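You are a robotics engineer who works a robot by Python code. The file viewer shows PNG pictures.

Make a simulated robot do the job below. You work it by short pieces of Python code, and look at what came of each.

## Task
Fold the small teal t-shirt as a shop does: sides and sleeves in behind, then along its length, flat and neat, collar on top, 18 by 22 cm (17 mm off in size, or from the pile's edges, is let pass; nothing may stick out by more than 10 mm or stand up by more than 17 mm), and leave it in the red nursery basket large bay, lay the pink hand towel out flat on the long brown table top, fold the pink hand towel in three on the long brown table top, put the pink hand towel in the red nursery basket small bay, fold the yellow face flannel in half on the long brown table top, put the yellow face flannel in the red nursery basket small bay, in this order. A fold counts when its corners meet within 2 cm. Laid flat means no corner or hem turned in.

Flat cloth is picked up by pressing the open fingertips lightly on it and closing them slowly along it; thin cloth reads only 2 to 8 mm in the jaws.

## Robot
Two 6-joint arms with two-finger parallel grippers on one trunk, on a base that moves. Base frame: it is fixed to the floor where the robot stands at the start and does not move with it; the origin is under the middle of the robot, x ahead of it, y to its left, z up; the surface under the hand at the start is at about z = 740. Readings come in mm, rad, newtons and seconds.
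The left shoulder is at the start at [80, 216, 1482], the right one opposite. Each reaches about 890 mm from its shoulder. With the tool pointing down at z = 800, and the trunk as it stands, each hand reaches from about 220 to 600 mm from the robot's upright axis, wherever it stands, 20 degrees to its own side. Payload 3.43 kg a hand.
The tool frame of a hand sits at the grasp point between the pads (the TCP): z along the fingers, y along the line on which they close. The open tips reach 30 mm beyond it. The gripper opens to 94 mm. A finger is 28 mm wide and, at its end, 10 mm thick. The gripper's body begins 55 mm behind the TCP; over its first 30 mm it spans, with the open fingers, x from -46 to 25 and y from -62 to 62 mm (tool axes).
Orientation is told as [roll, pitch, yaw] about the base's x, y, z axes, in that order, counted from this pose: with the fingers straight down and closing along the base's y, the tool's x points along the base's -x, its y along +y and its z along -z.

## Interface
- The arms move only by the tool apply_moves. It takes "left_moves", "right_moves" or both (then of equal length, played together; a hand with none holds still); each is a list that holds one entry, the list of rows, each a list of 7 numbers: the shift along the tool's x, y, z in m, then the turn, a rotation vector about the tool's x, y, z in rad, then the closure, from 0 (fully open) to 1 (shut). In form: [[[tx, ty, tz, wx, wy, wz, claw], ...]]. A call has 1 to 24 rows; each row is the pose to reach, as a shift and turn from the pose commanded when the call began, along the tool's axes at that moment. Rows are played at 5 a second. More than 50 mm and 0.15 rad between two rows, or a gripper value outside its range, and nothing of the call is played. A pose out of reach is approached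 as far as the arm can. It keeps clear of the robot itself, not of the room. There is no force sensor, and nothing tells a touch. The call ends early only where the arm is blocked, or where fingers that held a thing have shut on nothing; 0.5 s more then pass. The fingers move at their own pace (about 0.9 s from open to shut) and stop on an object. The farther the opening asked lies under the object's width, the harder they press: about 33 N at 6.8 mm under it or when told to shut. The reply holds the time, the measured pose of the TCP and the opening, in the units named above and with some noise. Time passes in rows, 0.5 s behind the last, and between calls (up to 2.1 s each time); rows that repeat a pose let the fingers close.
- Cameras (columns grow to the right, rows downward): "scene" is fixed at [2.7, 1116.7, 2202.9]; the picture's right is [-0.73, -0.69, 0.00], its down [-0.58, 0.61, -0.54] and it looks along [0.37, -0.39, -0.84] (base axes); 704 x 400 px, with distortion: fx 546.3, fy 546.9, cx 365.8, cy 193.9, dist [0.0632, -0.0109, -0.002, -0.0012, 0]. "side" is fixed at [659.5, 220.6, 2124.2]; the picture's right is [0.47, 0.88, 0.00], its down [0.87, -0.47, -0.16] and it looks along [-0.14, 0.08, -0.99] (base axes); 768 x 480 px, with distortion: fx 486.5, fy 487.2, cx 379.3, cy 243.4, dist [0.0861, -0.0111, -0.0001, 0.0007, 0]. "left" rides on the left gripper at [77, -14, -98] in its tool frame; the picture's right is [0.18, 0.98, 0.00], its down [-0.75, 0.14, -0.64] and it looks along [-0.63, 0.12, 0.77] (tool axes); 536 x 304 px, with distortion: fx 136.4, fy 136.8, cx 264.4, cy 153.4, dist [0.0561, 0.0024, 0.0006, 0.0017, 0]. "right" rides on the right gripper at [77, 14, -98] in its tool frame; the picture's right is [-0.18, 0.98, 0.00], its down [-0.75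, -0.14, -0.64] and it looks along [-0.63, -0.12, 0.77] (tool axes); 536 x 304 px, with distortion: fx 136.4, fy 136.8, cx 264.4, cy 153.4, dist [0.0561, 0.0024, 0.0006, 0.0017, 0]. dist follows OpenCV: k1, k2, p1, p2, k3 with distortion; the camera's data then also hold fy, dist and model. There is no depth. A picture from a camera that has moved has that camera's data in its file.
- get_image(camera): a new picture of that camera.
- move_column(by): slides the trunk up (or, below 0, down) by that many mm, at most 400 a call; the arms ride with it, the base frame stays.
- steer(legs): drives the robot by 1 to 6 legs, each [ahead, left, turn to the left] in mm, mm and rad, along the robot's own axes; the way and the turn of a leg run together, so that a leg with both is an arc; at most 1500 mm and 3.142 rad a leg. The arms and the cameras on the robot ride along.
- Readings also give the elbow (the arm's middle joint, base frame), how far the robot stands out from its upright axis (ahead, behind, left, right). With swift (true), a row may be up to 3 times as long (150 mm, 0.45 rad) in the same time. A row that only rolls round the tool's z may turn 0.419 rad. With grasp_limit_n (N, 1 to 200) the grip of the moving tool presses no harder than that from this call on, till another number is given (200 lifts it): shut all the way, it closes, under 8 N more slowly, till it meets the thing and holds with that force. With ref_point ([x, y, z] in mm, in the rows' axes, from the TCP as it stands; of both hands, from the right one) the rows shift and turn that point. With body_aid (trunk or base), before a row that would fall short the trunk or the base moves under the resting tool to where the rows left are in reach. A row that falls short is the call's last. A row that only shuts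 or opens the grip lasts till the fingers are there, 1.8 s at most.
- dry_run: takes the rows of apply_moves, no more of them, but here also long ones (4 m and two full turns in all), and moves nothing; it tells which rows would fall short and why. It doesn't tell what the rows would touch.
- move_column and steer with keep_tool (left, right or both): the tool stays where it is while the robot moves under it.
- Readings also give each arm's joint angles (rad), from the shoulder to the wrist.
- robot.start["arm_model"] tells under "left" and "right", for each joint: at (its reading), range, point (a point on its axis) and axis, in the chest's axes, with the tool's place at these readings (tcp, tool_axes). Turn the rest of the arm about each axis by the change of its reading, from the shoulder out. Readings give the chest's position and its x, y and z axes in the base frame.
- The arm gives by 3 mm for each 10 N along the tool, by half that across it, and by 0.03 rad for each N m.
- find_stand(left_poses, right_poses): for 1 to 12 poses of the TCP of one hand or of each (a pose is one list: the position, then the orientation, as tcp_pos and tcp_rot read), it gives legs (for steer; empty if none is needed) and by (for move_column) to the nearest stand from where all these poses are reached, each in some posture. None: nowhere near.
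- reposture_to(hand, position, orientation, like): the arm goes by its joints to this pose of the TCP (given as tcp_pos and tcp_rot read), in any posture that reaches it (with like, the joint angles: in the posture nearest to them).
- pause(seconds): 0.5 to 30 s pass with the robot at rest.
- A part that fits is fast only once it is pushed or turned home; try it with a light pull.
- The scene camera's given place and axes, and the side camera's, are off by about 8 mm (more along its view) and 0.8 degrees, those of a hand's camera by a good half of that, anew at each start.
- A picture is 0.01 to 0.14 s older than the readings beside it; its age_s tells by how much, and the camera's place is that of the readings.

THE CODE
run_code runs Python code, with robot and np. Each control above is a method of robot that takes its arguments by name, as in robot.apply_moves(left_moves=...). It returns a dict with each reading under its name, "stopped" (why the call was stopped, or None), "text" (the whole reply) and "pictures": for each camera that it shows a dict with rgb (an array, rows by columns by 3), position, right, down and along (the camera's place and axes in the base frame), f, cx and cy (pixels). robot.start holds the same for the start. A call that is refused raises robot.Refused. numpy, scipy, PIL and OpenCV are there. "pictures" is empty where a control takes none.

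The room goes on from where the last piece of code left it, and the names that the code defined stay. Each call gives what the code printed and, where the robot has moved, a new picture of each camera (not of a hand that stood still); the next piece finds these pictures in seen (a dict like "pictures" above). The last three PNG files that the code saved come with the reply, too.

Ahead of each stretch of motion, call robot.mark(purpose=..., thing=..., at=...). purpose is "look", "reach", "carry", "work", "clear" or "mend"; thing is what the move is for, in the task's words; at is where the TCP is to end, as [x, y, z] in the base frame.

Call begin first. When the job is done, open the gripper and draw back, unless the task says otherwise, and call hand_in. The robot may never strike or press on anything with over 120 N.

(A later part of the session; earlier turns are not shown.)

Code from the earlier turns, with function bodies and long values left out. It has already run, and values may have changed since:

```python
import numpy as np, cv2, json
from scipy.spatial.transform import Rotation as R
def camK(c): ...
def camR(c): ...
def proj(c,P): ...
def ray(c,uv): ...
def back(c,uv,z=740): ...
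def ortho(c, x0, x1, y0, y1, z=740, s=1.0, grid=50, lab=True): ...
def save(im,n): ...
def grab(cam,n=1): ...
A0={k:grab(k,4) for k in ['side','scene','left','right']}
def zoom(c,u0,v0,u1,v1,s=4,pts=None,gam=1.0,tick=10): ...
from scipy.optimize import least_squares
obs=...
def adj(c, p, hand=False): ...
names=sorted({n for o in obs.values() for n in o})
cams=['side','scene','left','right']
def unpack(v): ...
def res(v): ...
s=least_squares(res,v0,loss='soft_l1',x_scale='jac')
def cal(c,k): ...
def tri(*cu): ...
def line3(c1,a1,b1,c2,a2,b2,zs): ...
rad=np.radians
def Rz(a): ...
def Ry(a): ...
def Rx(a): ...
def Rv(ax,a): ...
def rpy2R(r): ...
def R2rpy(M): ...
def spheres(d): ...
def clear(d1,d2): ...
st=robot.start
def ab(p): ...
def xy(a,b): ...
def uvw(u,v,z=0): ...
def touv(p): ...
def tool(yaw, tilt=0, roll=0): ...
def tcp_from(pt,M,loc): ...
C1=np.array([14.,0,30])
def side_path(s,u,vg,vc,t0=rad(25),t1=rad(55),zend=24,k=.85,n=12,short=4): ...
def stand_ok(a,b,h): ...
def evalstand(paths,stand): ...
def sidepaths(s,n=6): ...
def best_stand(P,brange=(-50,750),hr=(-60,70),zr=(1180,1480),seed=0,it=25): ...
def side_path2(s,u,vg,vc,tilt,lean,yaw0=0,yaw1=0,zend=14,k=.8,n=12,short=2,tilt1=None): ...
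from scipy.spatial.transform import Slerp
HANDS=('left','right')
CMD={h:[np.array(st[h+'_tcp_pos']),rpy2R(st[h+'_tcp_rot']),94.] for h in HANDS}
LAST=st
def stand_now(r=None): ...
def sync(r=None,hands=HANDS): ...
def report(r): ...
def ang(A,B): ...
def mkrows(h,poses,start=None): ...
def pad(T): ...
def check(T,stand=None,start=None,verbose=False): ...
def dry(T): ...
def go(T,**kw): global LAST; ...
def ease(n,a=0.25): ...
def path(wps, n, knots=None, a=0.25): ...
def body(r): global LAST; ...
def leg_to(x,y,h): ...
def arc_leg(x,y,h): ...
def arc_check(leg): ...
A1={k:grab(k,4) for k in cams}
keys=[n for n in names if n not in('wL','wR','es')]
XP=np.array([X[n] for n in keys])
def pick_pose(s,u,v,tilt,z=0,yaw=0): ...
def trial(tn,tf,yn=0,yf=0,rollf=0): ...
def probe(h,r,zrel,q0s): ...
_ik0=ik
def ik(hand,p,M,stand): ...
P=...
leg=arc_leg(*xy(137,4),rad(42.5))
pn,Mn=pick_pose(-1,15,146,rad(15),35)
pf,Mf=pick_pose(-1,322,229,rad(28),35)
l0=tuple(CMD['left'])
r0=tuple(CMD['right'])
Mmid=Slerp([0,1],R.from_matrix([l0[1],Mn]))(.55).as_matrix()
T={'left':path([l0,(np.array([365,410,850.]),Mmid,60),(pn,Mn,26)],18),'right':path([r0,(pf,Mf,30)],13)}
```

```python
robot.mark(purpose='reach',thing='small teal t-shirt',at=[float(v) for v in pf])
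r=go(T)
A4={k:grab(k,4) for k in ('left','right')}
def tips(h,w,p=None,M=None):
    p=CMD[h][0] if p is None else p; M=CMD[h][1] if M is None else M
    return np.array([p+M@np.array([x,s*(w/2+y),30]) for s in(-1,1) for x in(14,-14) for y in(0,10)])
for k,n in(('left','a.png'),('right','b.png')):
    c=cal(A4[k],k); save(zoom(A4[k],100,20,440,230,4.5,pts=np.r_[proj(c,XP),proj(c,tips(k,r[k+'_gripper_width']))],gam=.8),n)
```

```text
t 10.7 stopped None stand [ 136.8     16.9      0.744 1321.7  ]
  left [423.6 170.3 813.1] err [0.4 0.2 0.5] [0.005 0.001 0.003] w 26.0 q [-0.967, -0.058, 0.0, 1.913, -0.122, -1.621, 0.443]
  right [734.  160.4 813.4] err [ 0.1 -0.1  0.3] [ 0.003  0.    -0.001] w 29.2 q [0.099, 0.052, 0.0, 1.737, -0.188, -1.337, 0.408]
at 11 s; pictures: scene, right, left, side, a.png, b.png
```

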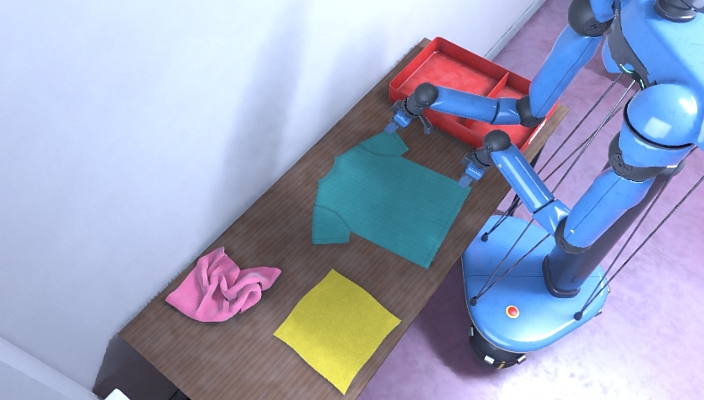

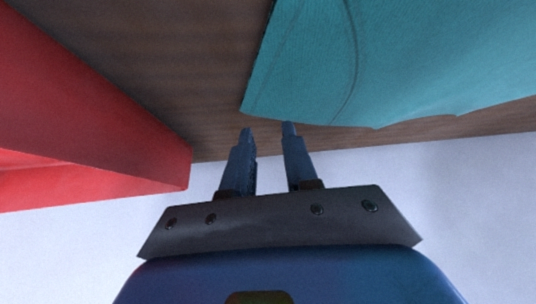

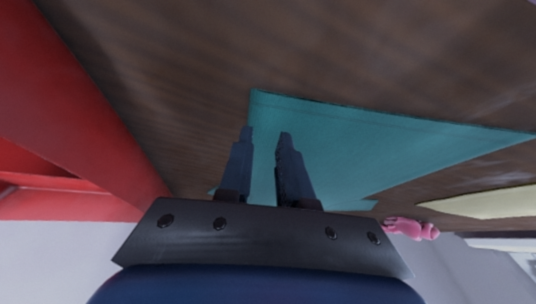

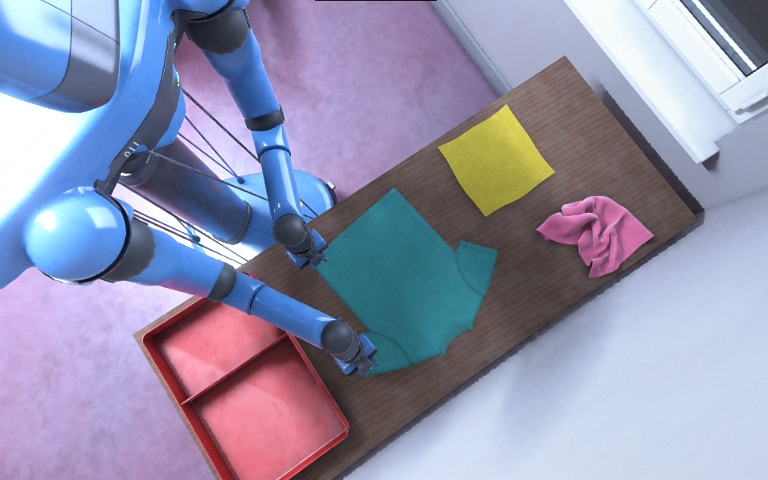

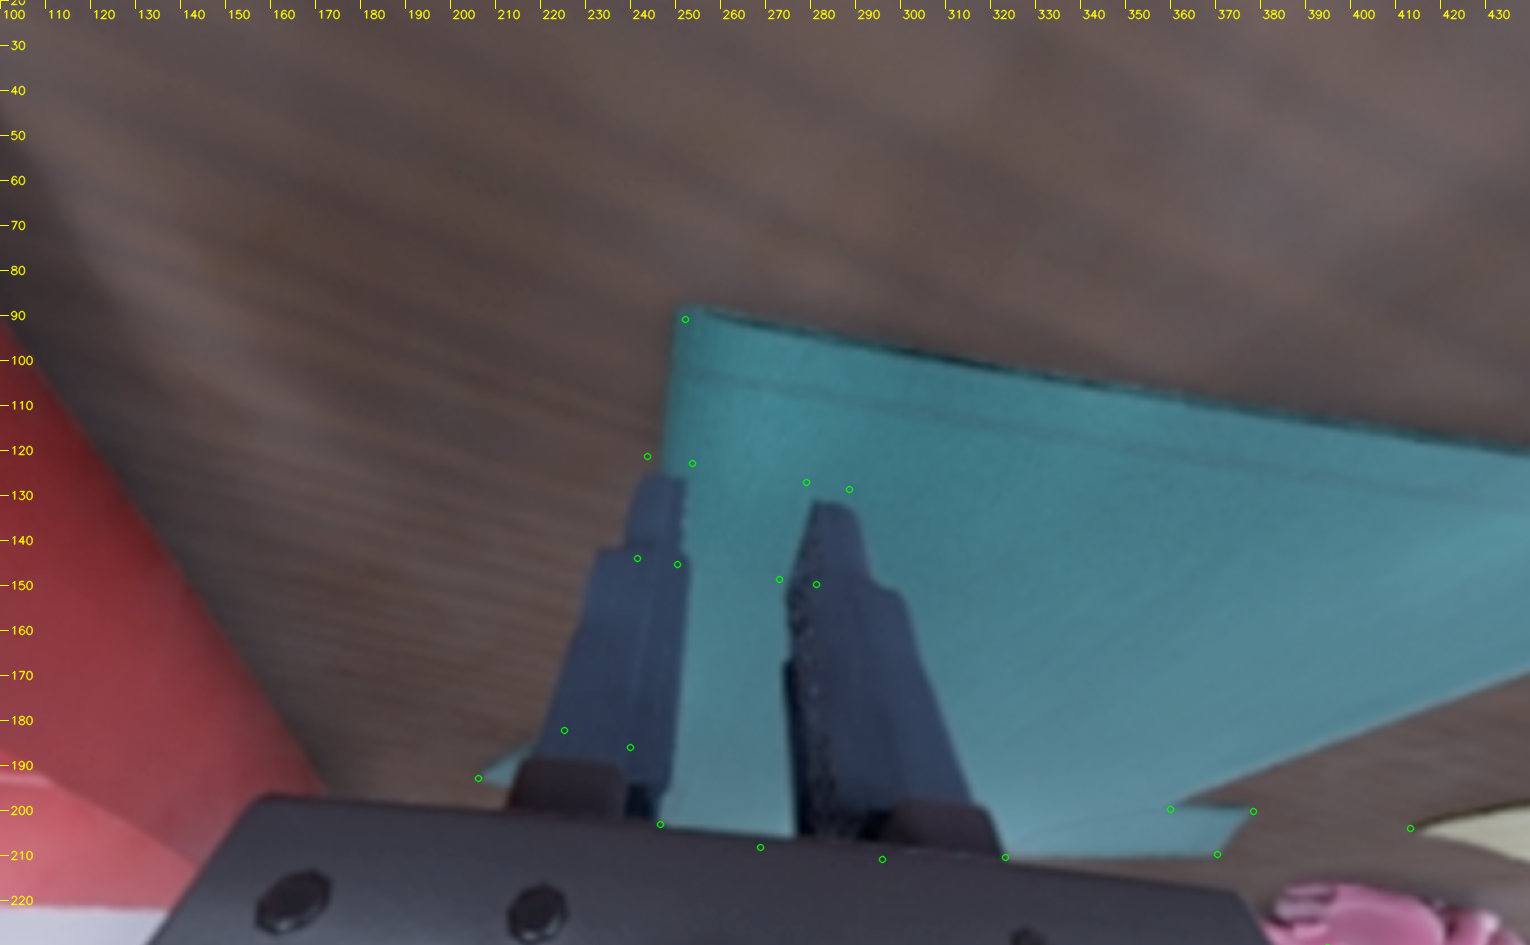

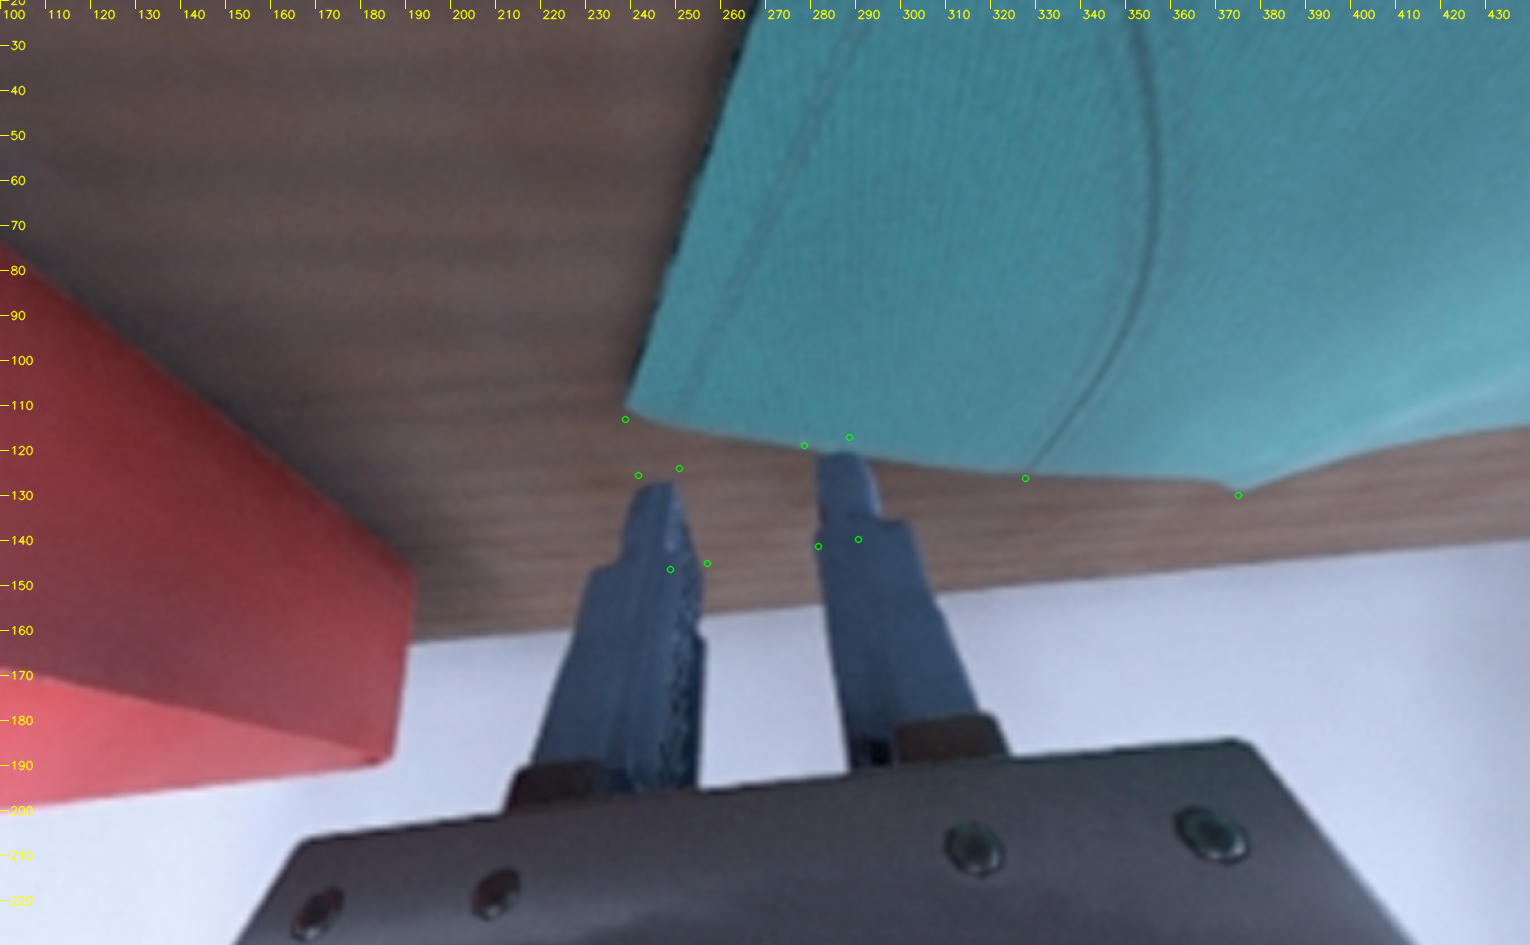

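```python
views=[(k,A0[k],obs[k]) for k in cams]
views+=[('right',A1['right'],dict(slRi=(140.3,70.8),slRo=(130.6,101.9),pitR=(159.2,81.4),shR=(181.1,128.9),coL=(236.7,146.7),shL=(260.6,142.2),slLo=(296.9,132.2),slLi=(289.7,103.6),pitL=(276.9,106.1),fFR=(320.3,108.6),fFL=(383.9,131.9),fNL=(502.5,32.5))),
 ('left',A1['left'],dict(hemL=(155.1,72.2),pitL=(145.8,151.8),coL=(100.9,173.6),coR=(53.6,162),fNR=(232,114.7),fNL=(293.3,160),fFL=(248.7,192.4))),
 ('left',A4['left'],dict(hemR=(250.7,87.3),slRo=(206.2,192.7),pitL=(360.4,198.9),slLi=(378.7,200),slLo=(370.7,210),fFR=(414.2,204.4))),
 ('right',A4['right'],dict(slRo=(238.4,110.4),shR=(328.4,125.1),coR=(375.3,129.1)))]
tipobs=[('left',26,(252.2,126),(280.9,130.9)),('left',94,(216,120),(313.8,136.9)),('right',29.2,(250,127.1),(281.8,120.7)),('right',94,(218.3,132.8),(316.7,114.7))]
def toolcam(k):
    c=dict(A0[k]); M=rpy2R(st[k+'_tcp_rot']); s0=st['pictures'][k]
    c['position']=M.T@(s0['position']-np.array(st[k+'_tcp_pos']))
    for a in('right','down','along'): c[a]=M.T@s0[a]
    return c
TC={k:toolcam(k) for k in HANDS}; print([TC[k]['position'] for k in TC])
nv=len(views); nb=26+3*len(names)
def res2(v):
    cp,zt,dw,X=unpack(v); r=[]; tp=v[nb:nb+3]; dv=v[nb+3:].reshape(nv,6)
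    for i,(k,c,o) in enumerate(views):
        ns=list(o); r+=list(((proj(adj(c,cp[k]+dv[i]),np.array([X[n] for n in ns]))-np.array([o[n] for n in ns]))/0.5).ravel())
        r+=list(dv[i]/(np.array([.7,.7,.7,.002,.002,.002])*(1 if k in HANDS else .05)))
    for k in cams: r+=list(cp[k]/((1 if k in('side','scene') else .45)*np.array([6,6,10,.011,.011,.011])))
    for k,w,a,b in tipobs:
        r+=list(((proj(adj(TC[k],cp[k]),np.array([[tp[0],-w/2-tp[1],tp[2]],[tp[0],w/2+tp[1],tp[2]]]))-np.array([a,b]))/.6).ravel())
    r+=list((tp-[13,.5,29.5])/[1.2,1,.8]); r.append((zt-740)/6)
    for n in names:
        if n in('tNL','tFL','tNR','tFR'): r.append((X[n][2]-zt)/.5)
        elif n[0]=='f' or n=='tw': r.append((X[n][2]-zt-2)/1.)
        elif n not in('wL','wR','es','dR','dL'): r.append((X[n][2]-zt-3)/1.)
    r+=list((X['wL']-np.array([354.9,411.1,1214+dw]))/1.5); r+=list((X['wR']-np.array([536.8,58.4,1280.5+dw]))/1.5); r.append(dw/6)
    r.append((X['dR'][2]-X['dL'][2])/1)
    return np.array(r)
s2=least_squares(res2,np.r_[s.x,13,.5,29.5,np.zeros(nv*6)],loss='soft_l1',x_scale='jac')
cp,zt,dw,X=unpack(s2.x); sd=np.sqrt(np.diag(np.linalg.inv(s2.jac.T@s2.jac)))
print('zt',zt,sd[24],'dw',dw,'tip',s2.x[nb:nb+3],'rms',np.sqrt(np.mean(s2.fun**2)))
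for k in cams: print(k,cp[k][:3],np.degrees(cp[k][3:]))
CP=dict(cp); C0={k:cal(A0[k],k) for k in cams}; S,N=C0['side'],C0['scene']
for n in names: print(n,X[n].round(1),touv(X[n]).round(1),ab(X[n]).round(1))
for k,n,uv in(('left','hemR',(250.7,87.3)),('right','slRo',(238.4,110.4))): print(n,touv(back(cal(A4[k],k),uv,zt+3)))
```

```text
[array([ 76.729, -14.643, -98.171]), array([ 76.707,  13.497, -98.381])]
zt 741.231352552778 1.5926169803757635 dw 1.7257317018654856 tip [13.009  1.441 29.145] rms 0.6186619531460528
side [-1.393  1.089 -6.898] [ 0.69   0.79  -0.133]
scene [ 8.848  4.739 -5.137] [0.572 0.684 0.136]
left [-0.108 -6.573  6.125] [0.398 0.084 0.085]
right [-1.51  -2.936  4.615] [-0.049 -0.478 -0.021]
coL [792.7 465.1 744.5] [449.7  53. ] [835.5 383. ]
coR [819.  362.  743.9] [450.8 -53.4] [851.3 277.8]
dL [563.5  14.9 815.3] [ 120.2 -330. ] [562.1 -41.8]
dR [ 593.9 -295.8  815.1] [  76.1 -639. ] [ 561.2 -354. ]
es [ 83.4 146.6 282.2] [-315.   -88.2] [ 97.7 137.5]
fFL [513.3 909.  743.9] [283.4 550.5] [602.1 852.8]
fFR [534.3 658.9 744.1] [244.5 302.6] [597.8 601.9]
fNL [261.  890.2 743.4] [ 33.9 592.1] [349.2 859.5]
fNR [282.  640.  743.6] [ -5. 344.] [345.  608.4]
hemL [329.  466.7 743.5] [ -0.5 164.5] [374.2 431.3]
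hemR [408.3 145.1 743.9] [   0.4 -166.8] [420.9 103.3]
pitL [584.3 531.  743.3] [262.8 166.4] [634.7 469.5]
pitR [663.2 206.2 744. ] [ 262.4 -167.8] [680.5 138.5]
shL [732.2 540.5 742.9] [408.7 140.6] [782.8 464.1]
shR [797.8 267.7 744.8] [ 407.8 -140. ] [820.7 186.1]
slLi [559.2 563.7 745.2] [246.2 204.2] [613.1 504.7]
slLo [634.7 640.9 744.1] [337.8 261.2] [695.9 573.8]
slRi [656.7 166.5 744.4] [ 246.8 -204.8] [670.2  99.7]
slRo [759.4 132.8 744.4] [ 338.5 -262. ] [768.9  55.7]
tFL [ 823.  1186.4  741. ] [650.  746.6] [ 938.1 1097.7]
tFR [ 977.2 -302.1  741.2] [ 447. -736.] [ 941.9 -398.8]
tNL [ 209.9 1124.3  741.2] [ 39.7 831.6] [ 321.8 1097.5]
tNR [ 362.2 -364.3  741.2] [-165.3 -650.7] [ 323.7 -398.9]
tw [ 807.  1049.1  743.8] [601.9 616.9] [908.3 962.6]
wL [ 355.4  410.4 1216.5] [ 11.8 103.5] [394.9 372.6]
wR [ 537.9   59.  1281.6] [ 105.8 -281.1] [541.1   4.6]
hemR [[  -0.225 -166.967]]
slRo [[ 338.632 -261.899]]
at 11 s; pictures: none, as the robot has not moved
```

```python
ZT=741.
O=(X['hemL']+X['hemR'])[:2]/2; cc=(X['coL']+X['coR'])[:2]/2; SH=np.arctan2(*(cc-O)[::-1]); print(O,np.degrees(SH),touv(X['hemR']),touv(X['slRo']))
XP=np.array([X[n] for n in keys])
pn,Mn=pick_pose(-1,15,144,rad(15),0); pf,Mf=pick_pose(-1,323,229,rad(28),0)
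robot.mark(purpose='reach',thing='small teal t-shirt',at=[float(v) for v in pf])
T={'left':path([tuple(CMD['left']),(pn,Mn,26)],5,a=.45),'right':path([tuple(CMD['right']),(pf,Mf,30)],5,a=.45)}
r=go(T)
def handshots(n=2,box=(150,40,390,200),s=5,gam=.8,pts=None):
    out={}
    for k,f in(('left','a.png'),('right','b.png')):
        c=cal(grab(k,n),k); out[k]=c; save(zoom(c,*box,s,gam=gam,pts=None if pts is None else proj(c,pts)),f)
    return out
H=handshots()
```

```text
[368.662 305.918] 13.829157134945378 [   0.094 -165.655] [ 338.068 -261.535]
t 12.0 stopped None stand [ 136.1     16.8      0.744 1321.9  ]
  left [423.6 171.2 774.2] err [0.4 0.1 0.6] [0.005 0.001 0.001] w 26.0 q [-0.963, -0.07, 0.0, 1.801, -0.119, -1.499, 0.456]
  right [735.2 160.3 775.7] err [-0.2 -0.1  1.6] [ 0.003 -0.003 -0.003] w 29.2 q [0.103, 0.051, 0.0, 1.62, -0.195, -1.218, 0.429]
at 12 s; pictures: scene, right, left, side, a.png, b.png
```

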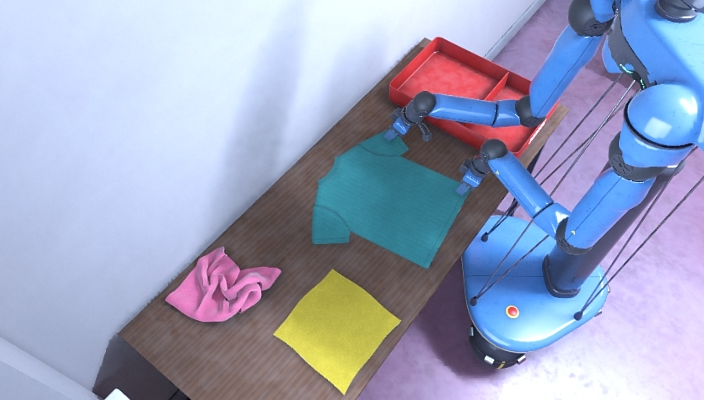

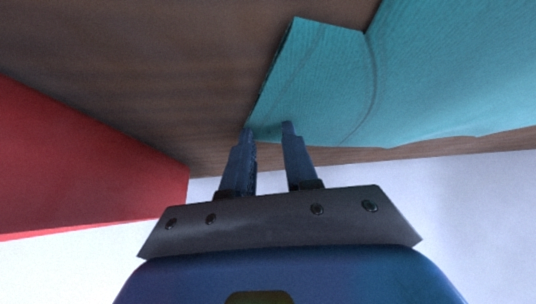

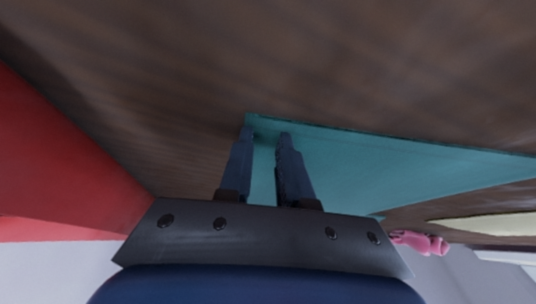

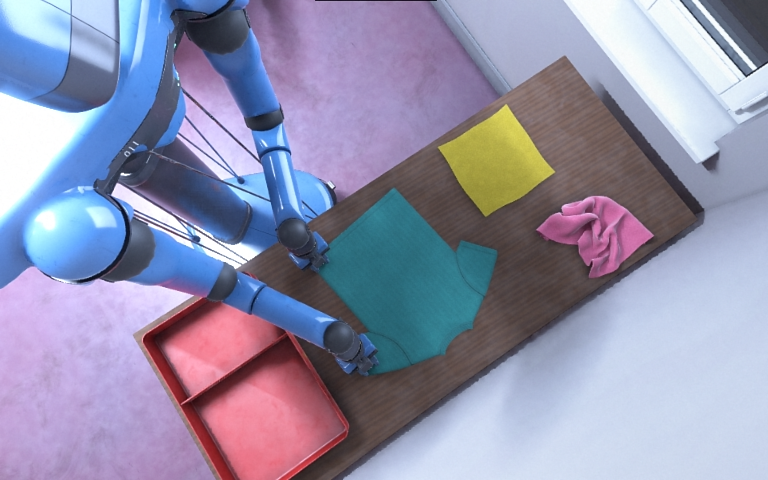

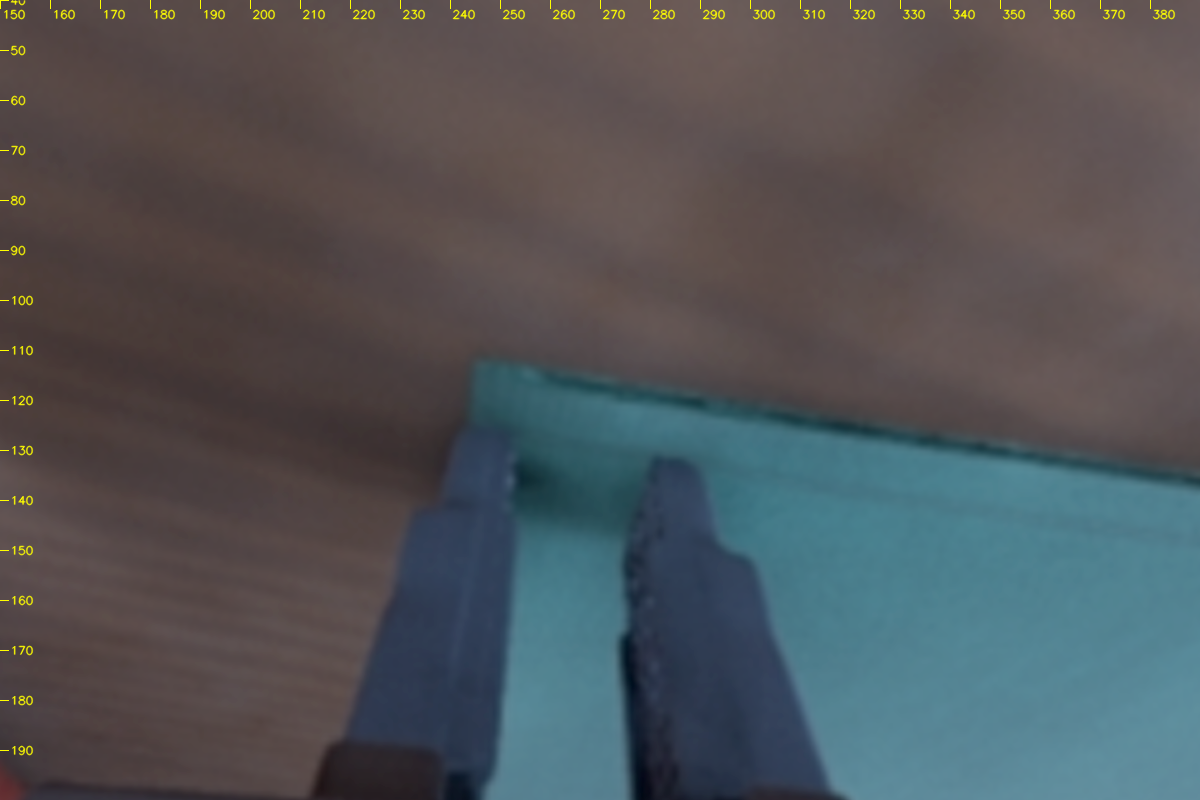

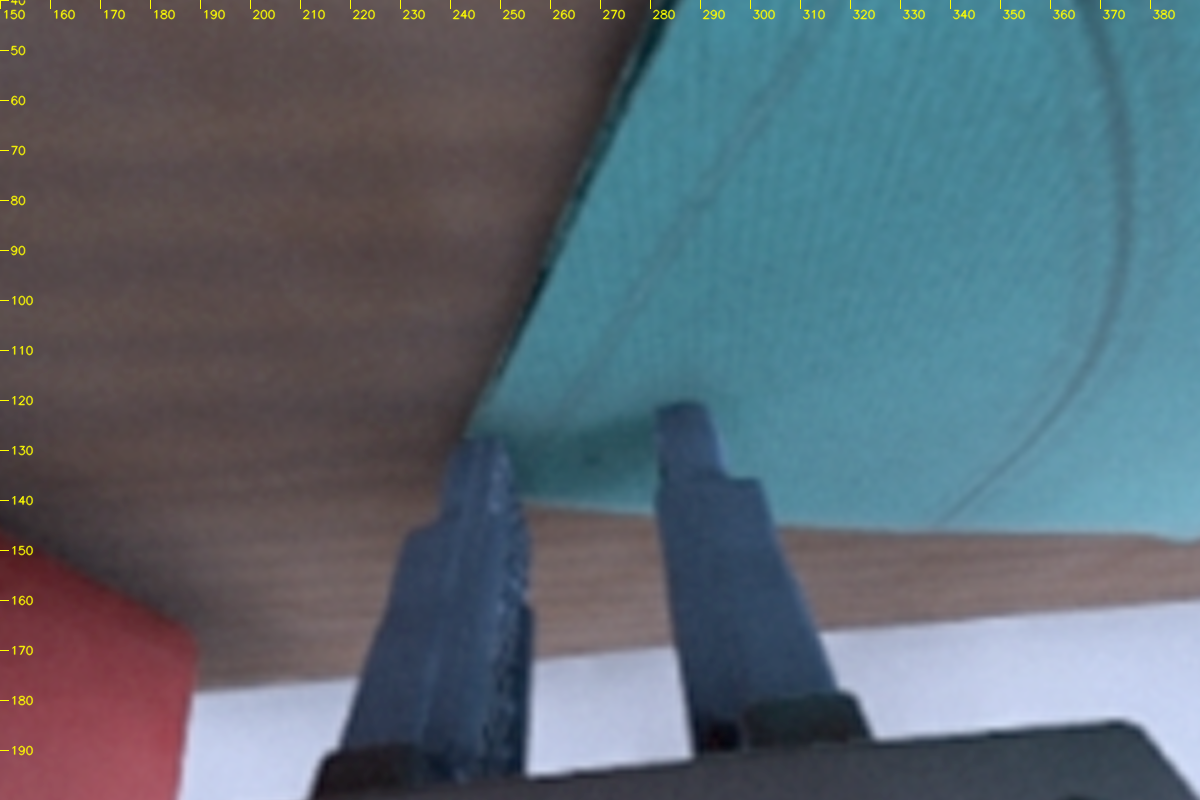

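```python
def pinch(h,dz,keep,wend=5,n=5):
    # keep: unit vector towards the finger that stays still (or zeros)
    p,M,w=CMD[h]; p=p+np.array([0,0,dz]); out=[(p,M,w)]
    for f in np.linspace(0,1,n+1)[1:]:
        wi=w+(wend-w)*f
        out.append((p+np.asarray(keep)*(w-wi)/2,M,wi if f<1 else 0))
    out.append(out[-1])
    return out
VH=Rz(SH)[:,1]; UH=Rz(SH)[:,0]
robot.mark(purpose='work',thing='small teal t-shirt',at=[float(v) for v in CMD['right'][0]+VH*12])
r=go({'left':pinch('left',-2.2,VH),'right':pinch('right',-1.0,VH)})
H=handshots()
```

```text
t 13.7 stopped None stand [ 135.7     16.1      0.744 1321.8  ]
  left [421.5 180.2 774.2] err [ 0.8 -1.1  2.8] [-0.003 -0.004 -0.001] w 2.9 q [-0.932, -0.084, 0.0, 1.815, -0.106, -1.489, 0.424]
  right [732.7 171.7 775.7] err [ 0.3 -0.8  2.6] [-0.001 -0.008 -0.004] w 2.0 q [0.07, 0.065, 0.0, 1.6, -0.22, -1.22, 0.464]
at 14 s; pictures: scene, right, left, side, a.png, b.png
```

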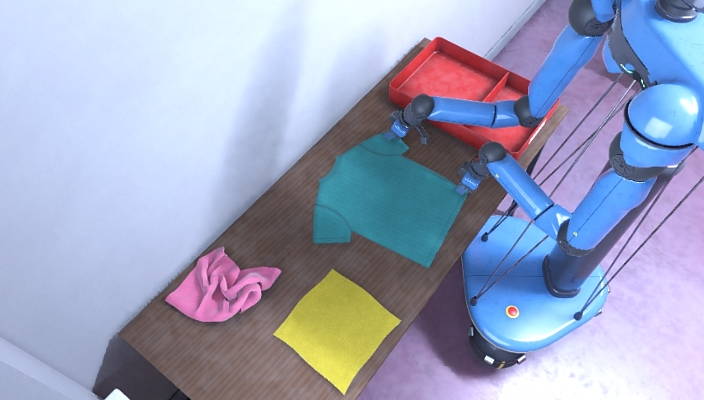

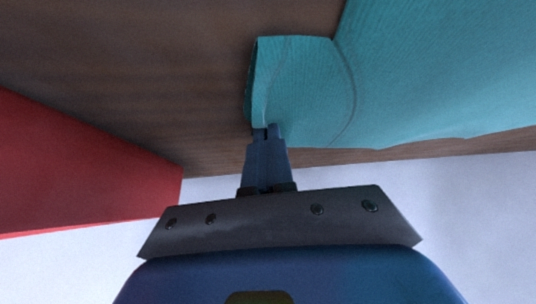

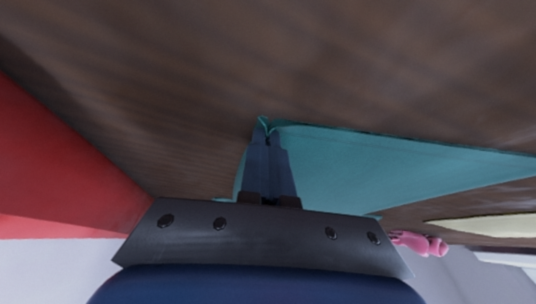

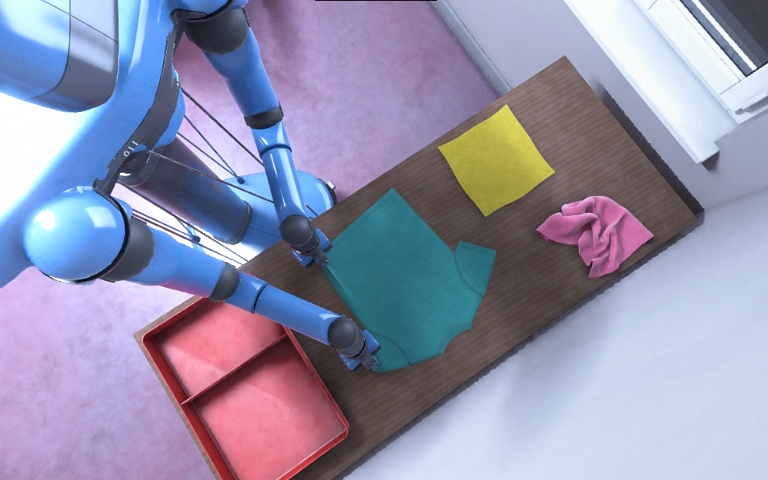

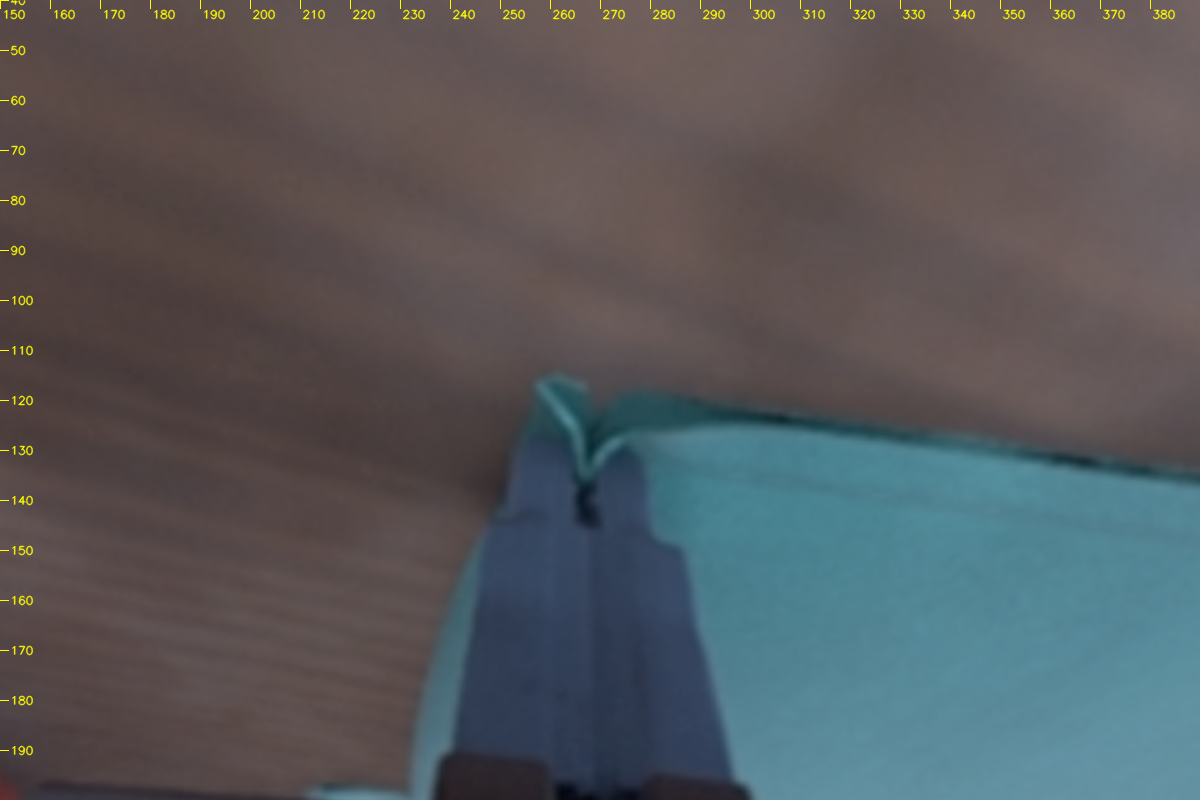

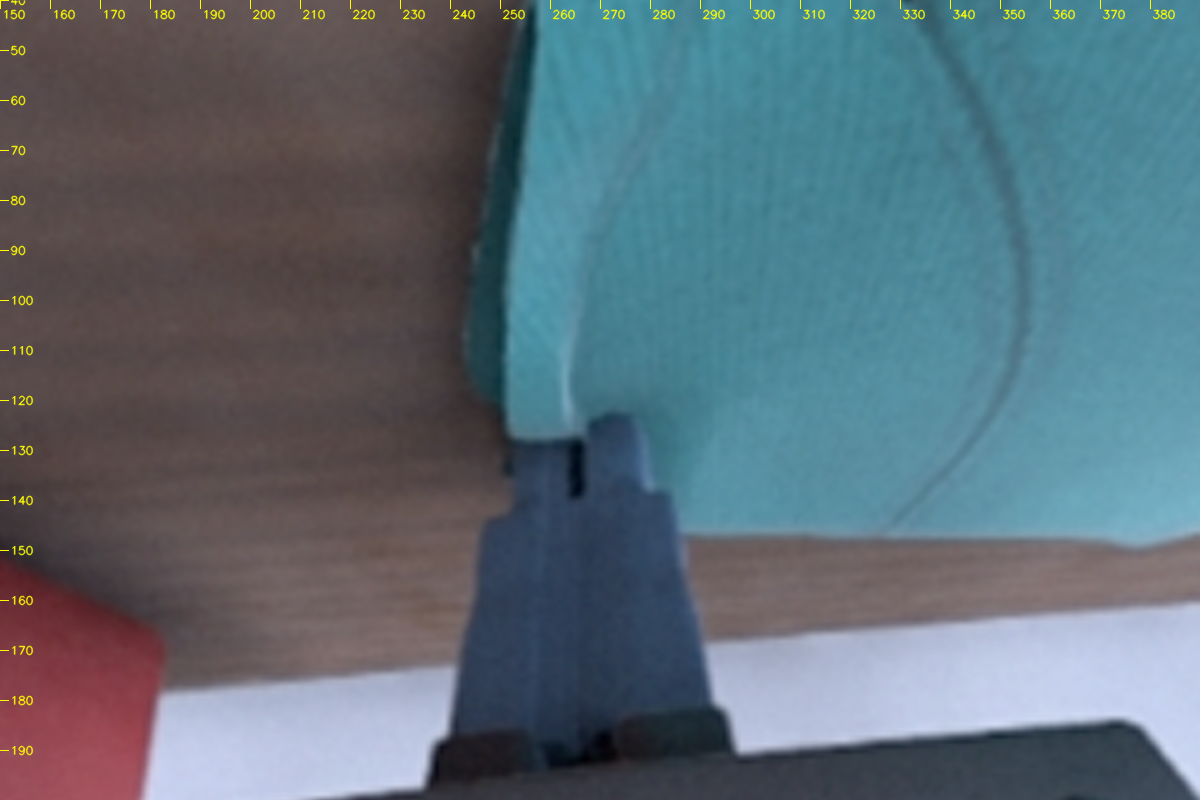

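```python
def orthoF(c,O_,hd,u0,u1,v0,v1,z,s=2.,grid=50,marks=(),gam=1.):
    us=np.arange(u1,u0,-1/s); vs=np.arange(v1,v0,-1/s); U,V=np.meshgrid(us,vs,indexing='ij')
    Pw=np.stack([O_[0]+U*np.cos(hd)-V*np.sin(hd),O_[1]+U*np.sin(hd)+V*np.cos(hd),np.full_like(U,z)],-1)
    uv=proj(c,Pw).astype(np.float32); im=cv2.remap(np.ascontiguousarray(c['rgb']),uv[...,0],uv[...,1],cv2.INTER_CUBIC)
    if gam!=1: im=(255*(im/255.)**gam).astype(np.uint8)
    if grid:
        ov=im.copy()
        for u in range(int(np.ceil(u0/grid))*grid,int(u1)+1,grid): cv2.line(ov,(0,int(round((u1-u)*s))),(im.shape[1],int(round((u1-u)*s))),(255,255,255),1)
        for v in range(int(np.ceil(v0/grid))*grid,int(v1)+1,grid): cv2.line(ov,(int(round((v1-v)*s)),0),(int(round((v1-v)*s)),im.shape[0]),(255,255,255),1)
        im=cv2.addWeighted(ov,0.2,im,0.8,0)
        for u in range(int(np.ceil(u0/grid))*grid,int(u1)+1,grid): cv2.putText(im,str(u),(2,int((u1-u)*s)-2),0,0.4,(255,255,0),1,cv2.LINE_AA)
        for v in range(int(np.ceil(v0/grid))*grid,int(v1)+1,grid): cv2.putText(im,str(v),(int((v1-v)*s)+2,12),0,0.4,(255,255,0),1,cv2.LINE_AA)
    for u,v in marks: cv2.circle(im,(int(round((v1-v)*s)),int(round((u1-u)*s))),3,(255,0,0),1,cv2.LINE_AA)
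    return im
shirtpts=[touv(X[n]) for n in names if n[:2] in('he','pi','sl','sh','co')]
def shirtview(n=3,z=3,box=(-60,500,-300,300),s=1.4):
    F={k:cal(grab(k,n),k) for k in('side','scene')}
    save(np.hstack([orthoF(F[k],O,SH,*box,ZT+z,s=s,marks=shirtpts) for k in F]),'c.png'); return F
F=shirtview()
for h in HANDS: print(h,touv(np.array(LAST[h+'_tcp_pos'])+rpy2R(LAST[h+'_tcp_rot'])@C1))
```

```text
left [  15.602 -134.822]
right [ 323.368 -217.438]
at 14 s; pictures: c.png
```

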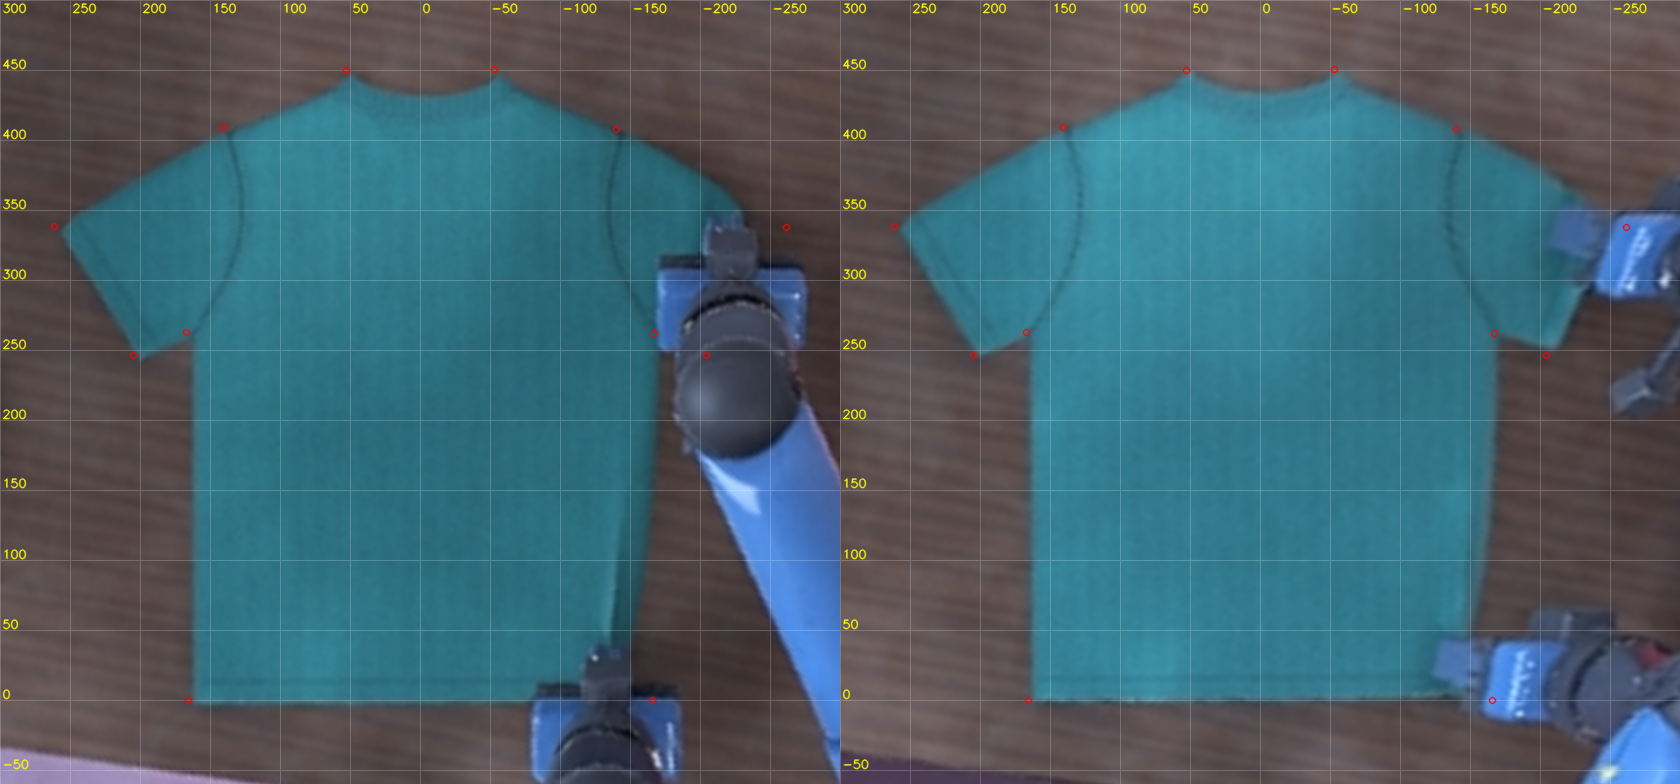

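```python
near=side_path2(-1,15.5,135,96,rad(15),rad(32),n=15,k=.85,zend=15); far=side_path2(-1,323,217.5,96,rad(28),rad(14),n=15,tilt1=rad(38),k=.8,zend=16)
Tf={'left':[(p,M,0) for p,M in near[1:]],'right':[(p,M,0) for p,M in far[1:]]}
check(Tf); dry(Tf)
robot.mark(purpose='work',thing='small teal t-shirt',at=[float(v) for v in far[-1][0]])
r=go({h:Tf[h][:12] for h in Tf})
H=handshots(box=(100,0,440,220),s=3.5); F=shirtview()
```

```text
rows 15 margin {'left': 0.15, 'right': 0.09} clear 64 step 25.8 0.037
every row is in reach
t 16.8 stopped None stand [ 136.6     16.6      0.744 1321.7  ]
  left [401.7 260.9 797.6] err [0.1 0.  0.5] [-0.003 -0.002  0.004] w 2.7 q [-0.394, -0.161, 0.0, 1.902, 0.463, -1.508, -0.019]
  right [674.2 388.  833.8] err [-0.2 -0.7  0.4] [ 0.004  0.003 -0.001] w 2.0 q [-0.415, 0.487, 0.0, 1.131, -0.606, -1.375, 0.902]
at 17 s; pictures: scene, right, left, side, a.png, b.png, c.png
```

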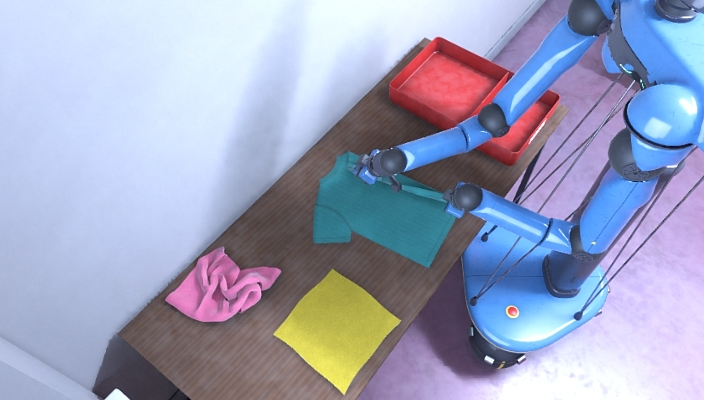

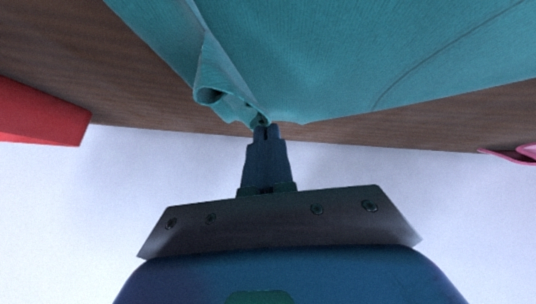

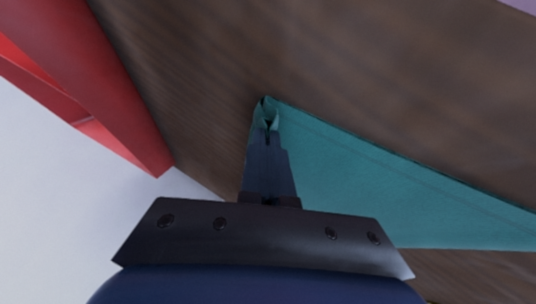

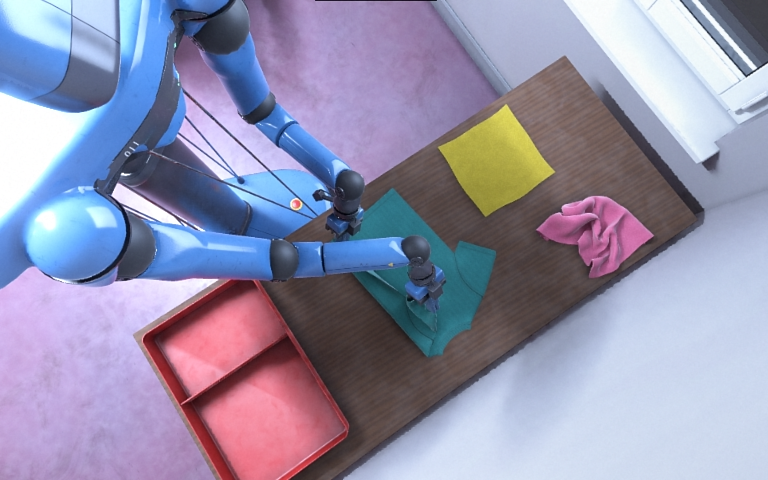

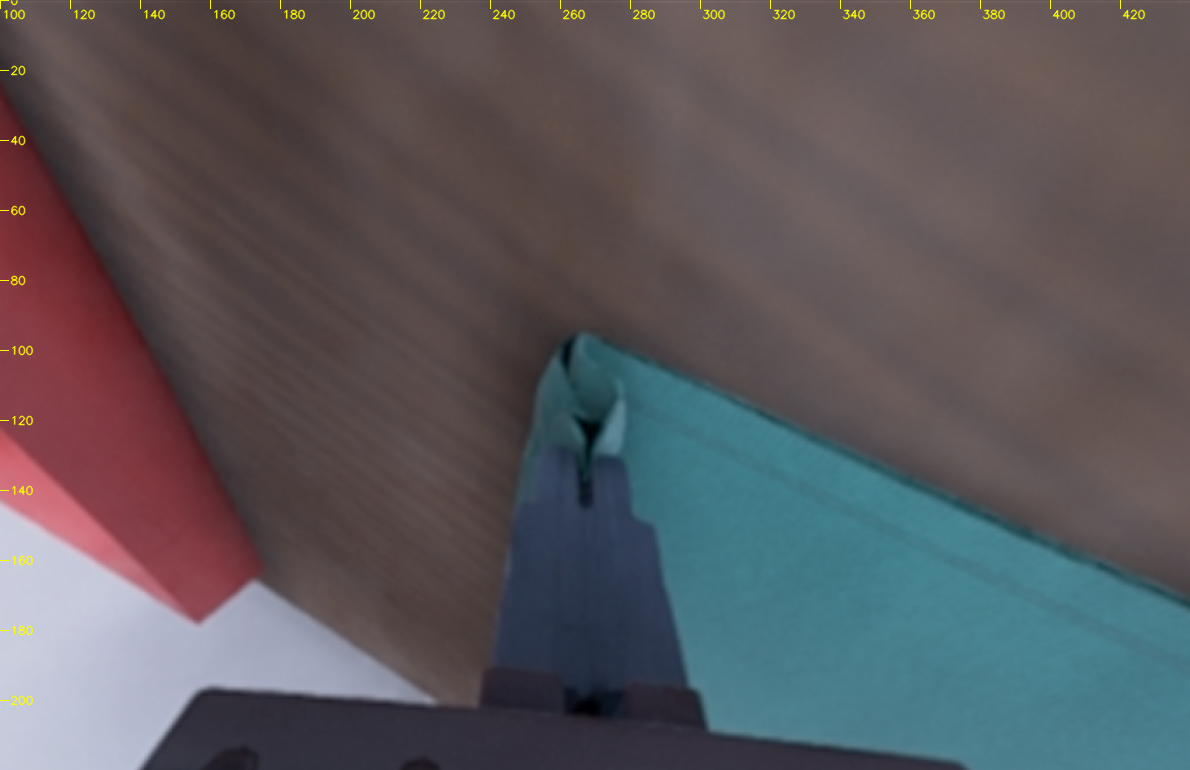

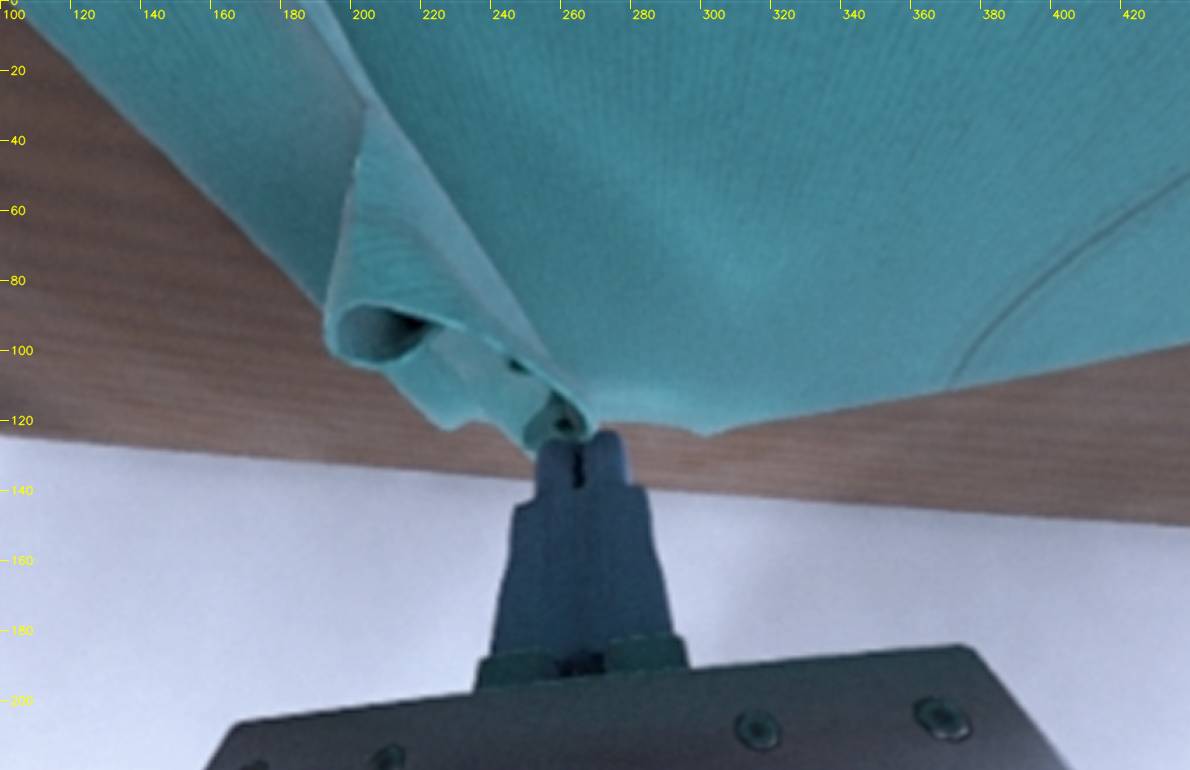

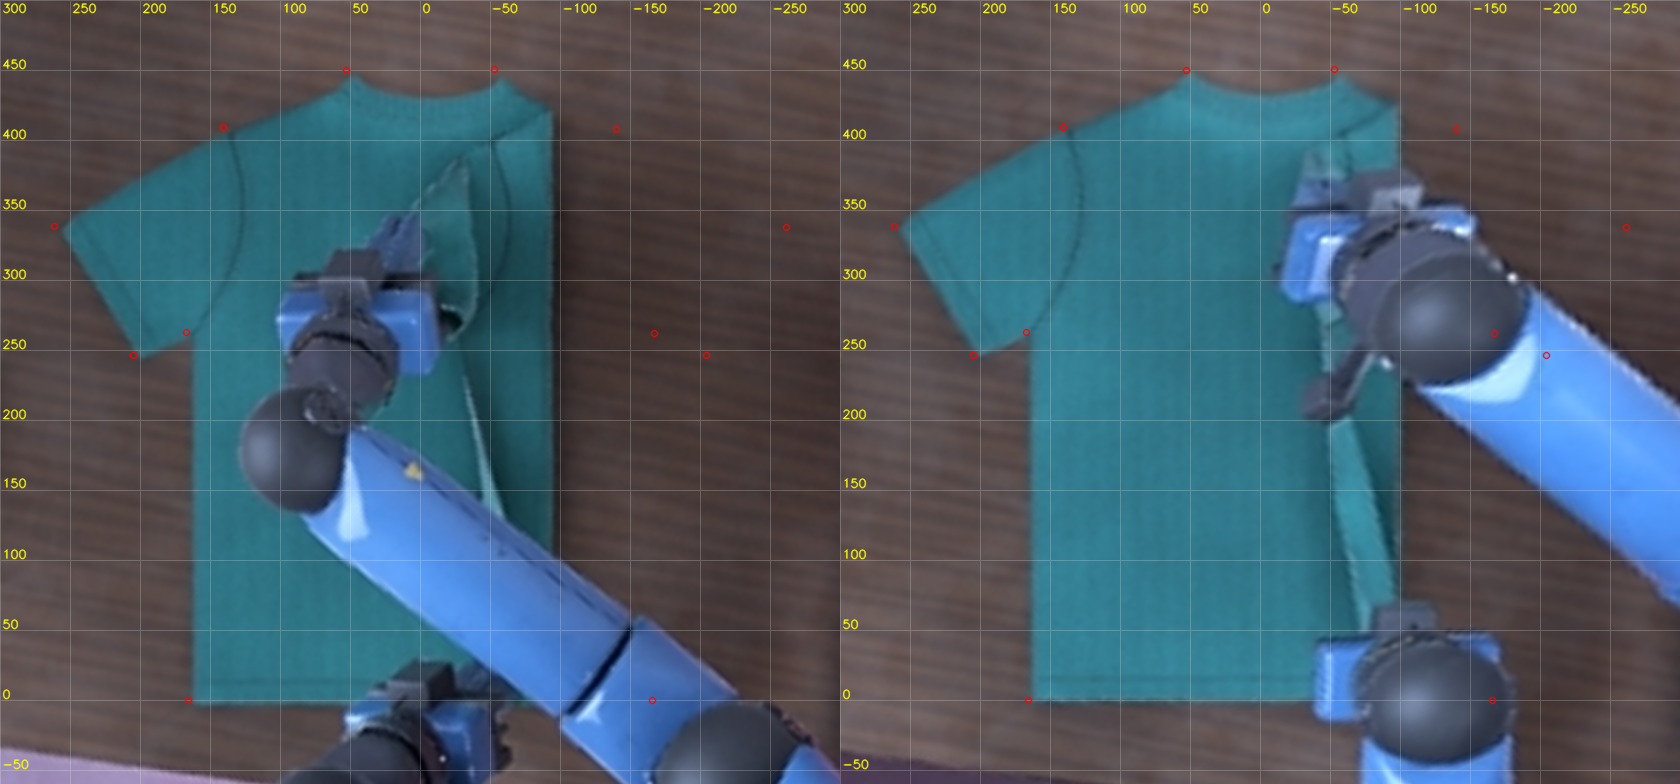

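```python
print('hem crease',touv(back(H['left'],(265,96),ZT+5)))
Mn1=Rz(SH)@Rx(-rad(46))@tool(0,rad(15)); pn1=tcp_from(uvw(15.5,-57,14),Mn1,C1)
Mf1=Rz(SH)@Rx(-rad(15))@tool(0,rad(38)); 
for sg in(1,-1): print(sg,Rz(-SH)@(-(Mf1@Rz(sg*rad(15)))[:,1]))
def lowest(p,M,w=0):
    pts=[(x,y,-55) for x in(-46,25) for y in(-62,62)]+[(x,y,-85) for x in(-46,25) for y in(-62,62)]+[(x,y,z) for x in(60,100) for y in(-34,34) for z in(-85,-120)]+[(-70,y,-100) for y in(-20,20)]
    f=[(x,y*(w/2+10),30) for x in(-14,14) for y in(-1,1)]+[(x,y*(w/2+18),0) for x in(-14,14) for y in(-1,1)]
    return round(min((p+M@np.array(q,float))[2] for q in pts)-ZT,1),round(min((p+M@np.array(q,float))[2] for q in f)-ZT,1)
print(lowest(pn1,Mn1),lowest(pn1,Mn1,24))
```

```text
hem crease [[  0.829 -83.094]]
1 [-0.204 -0.974  0.096]
-1 [ 0.204 -0.892  0.404]
(np.float64(24.5), np.float64(6.8)) (np.float64(24.5), np.float64(-1.8))
at 17 s; pictures: none, as the robot has not moved
```

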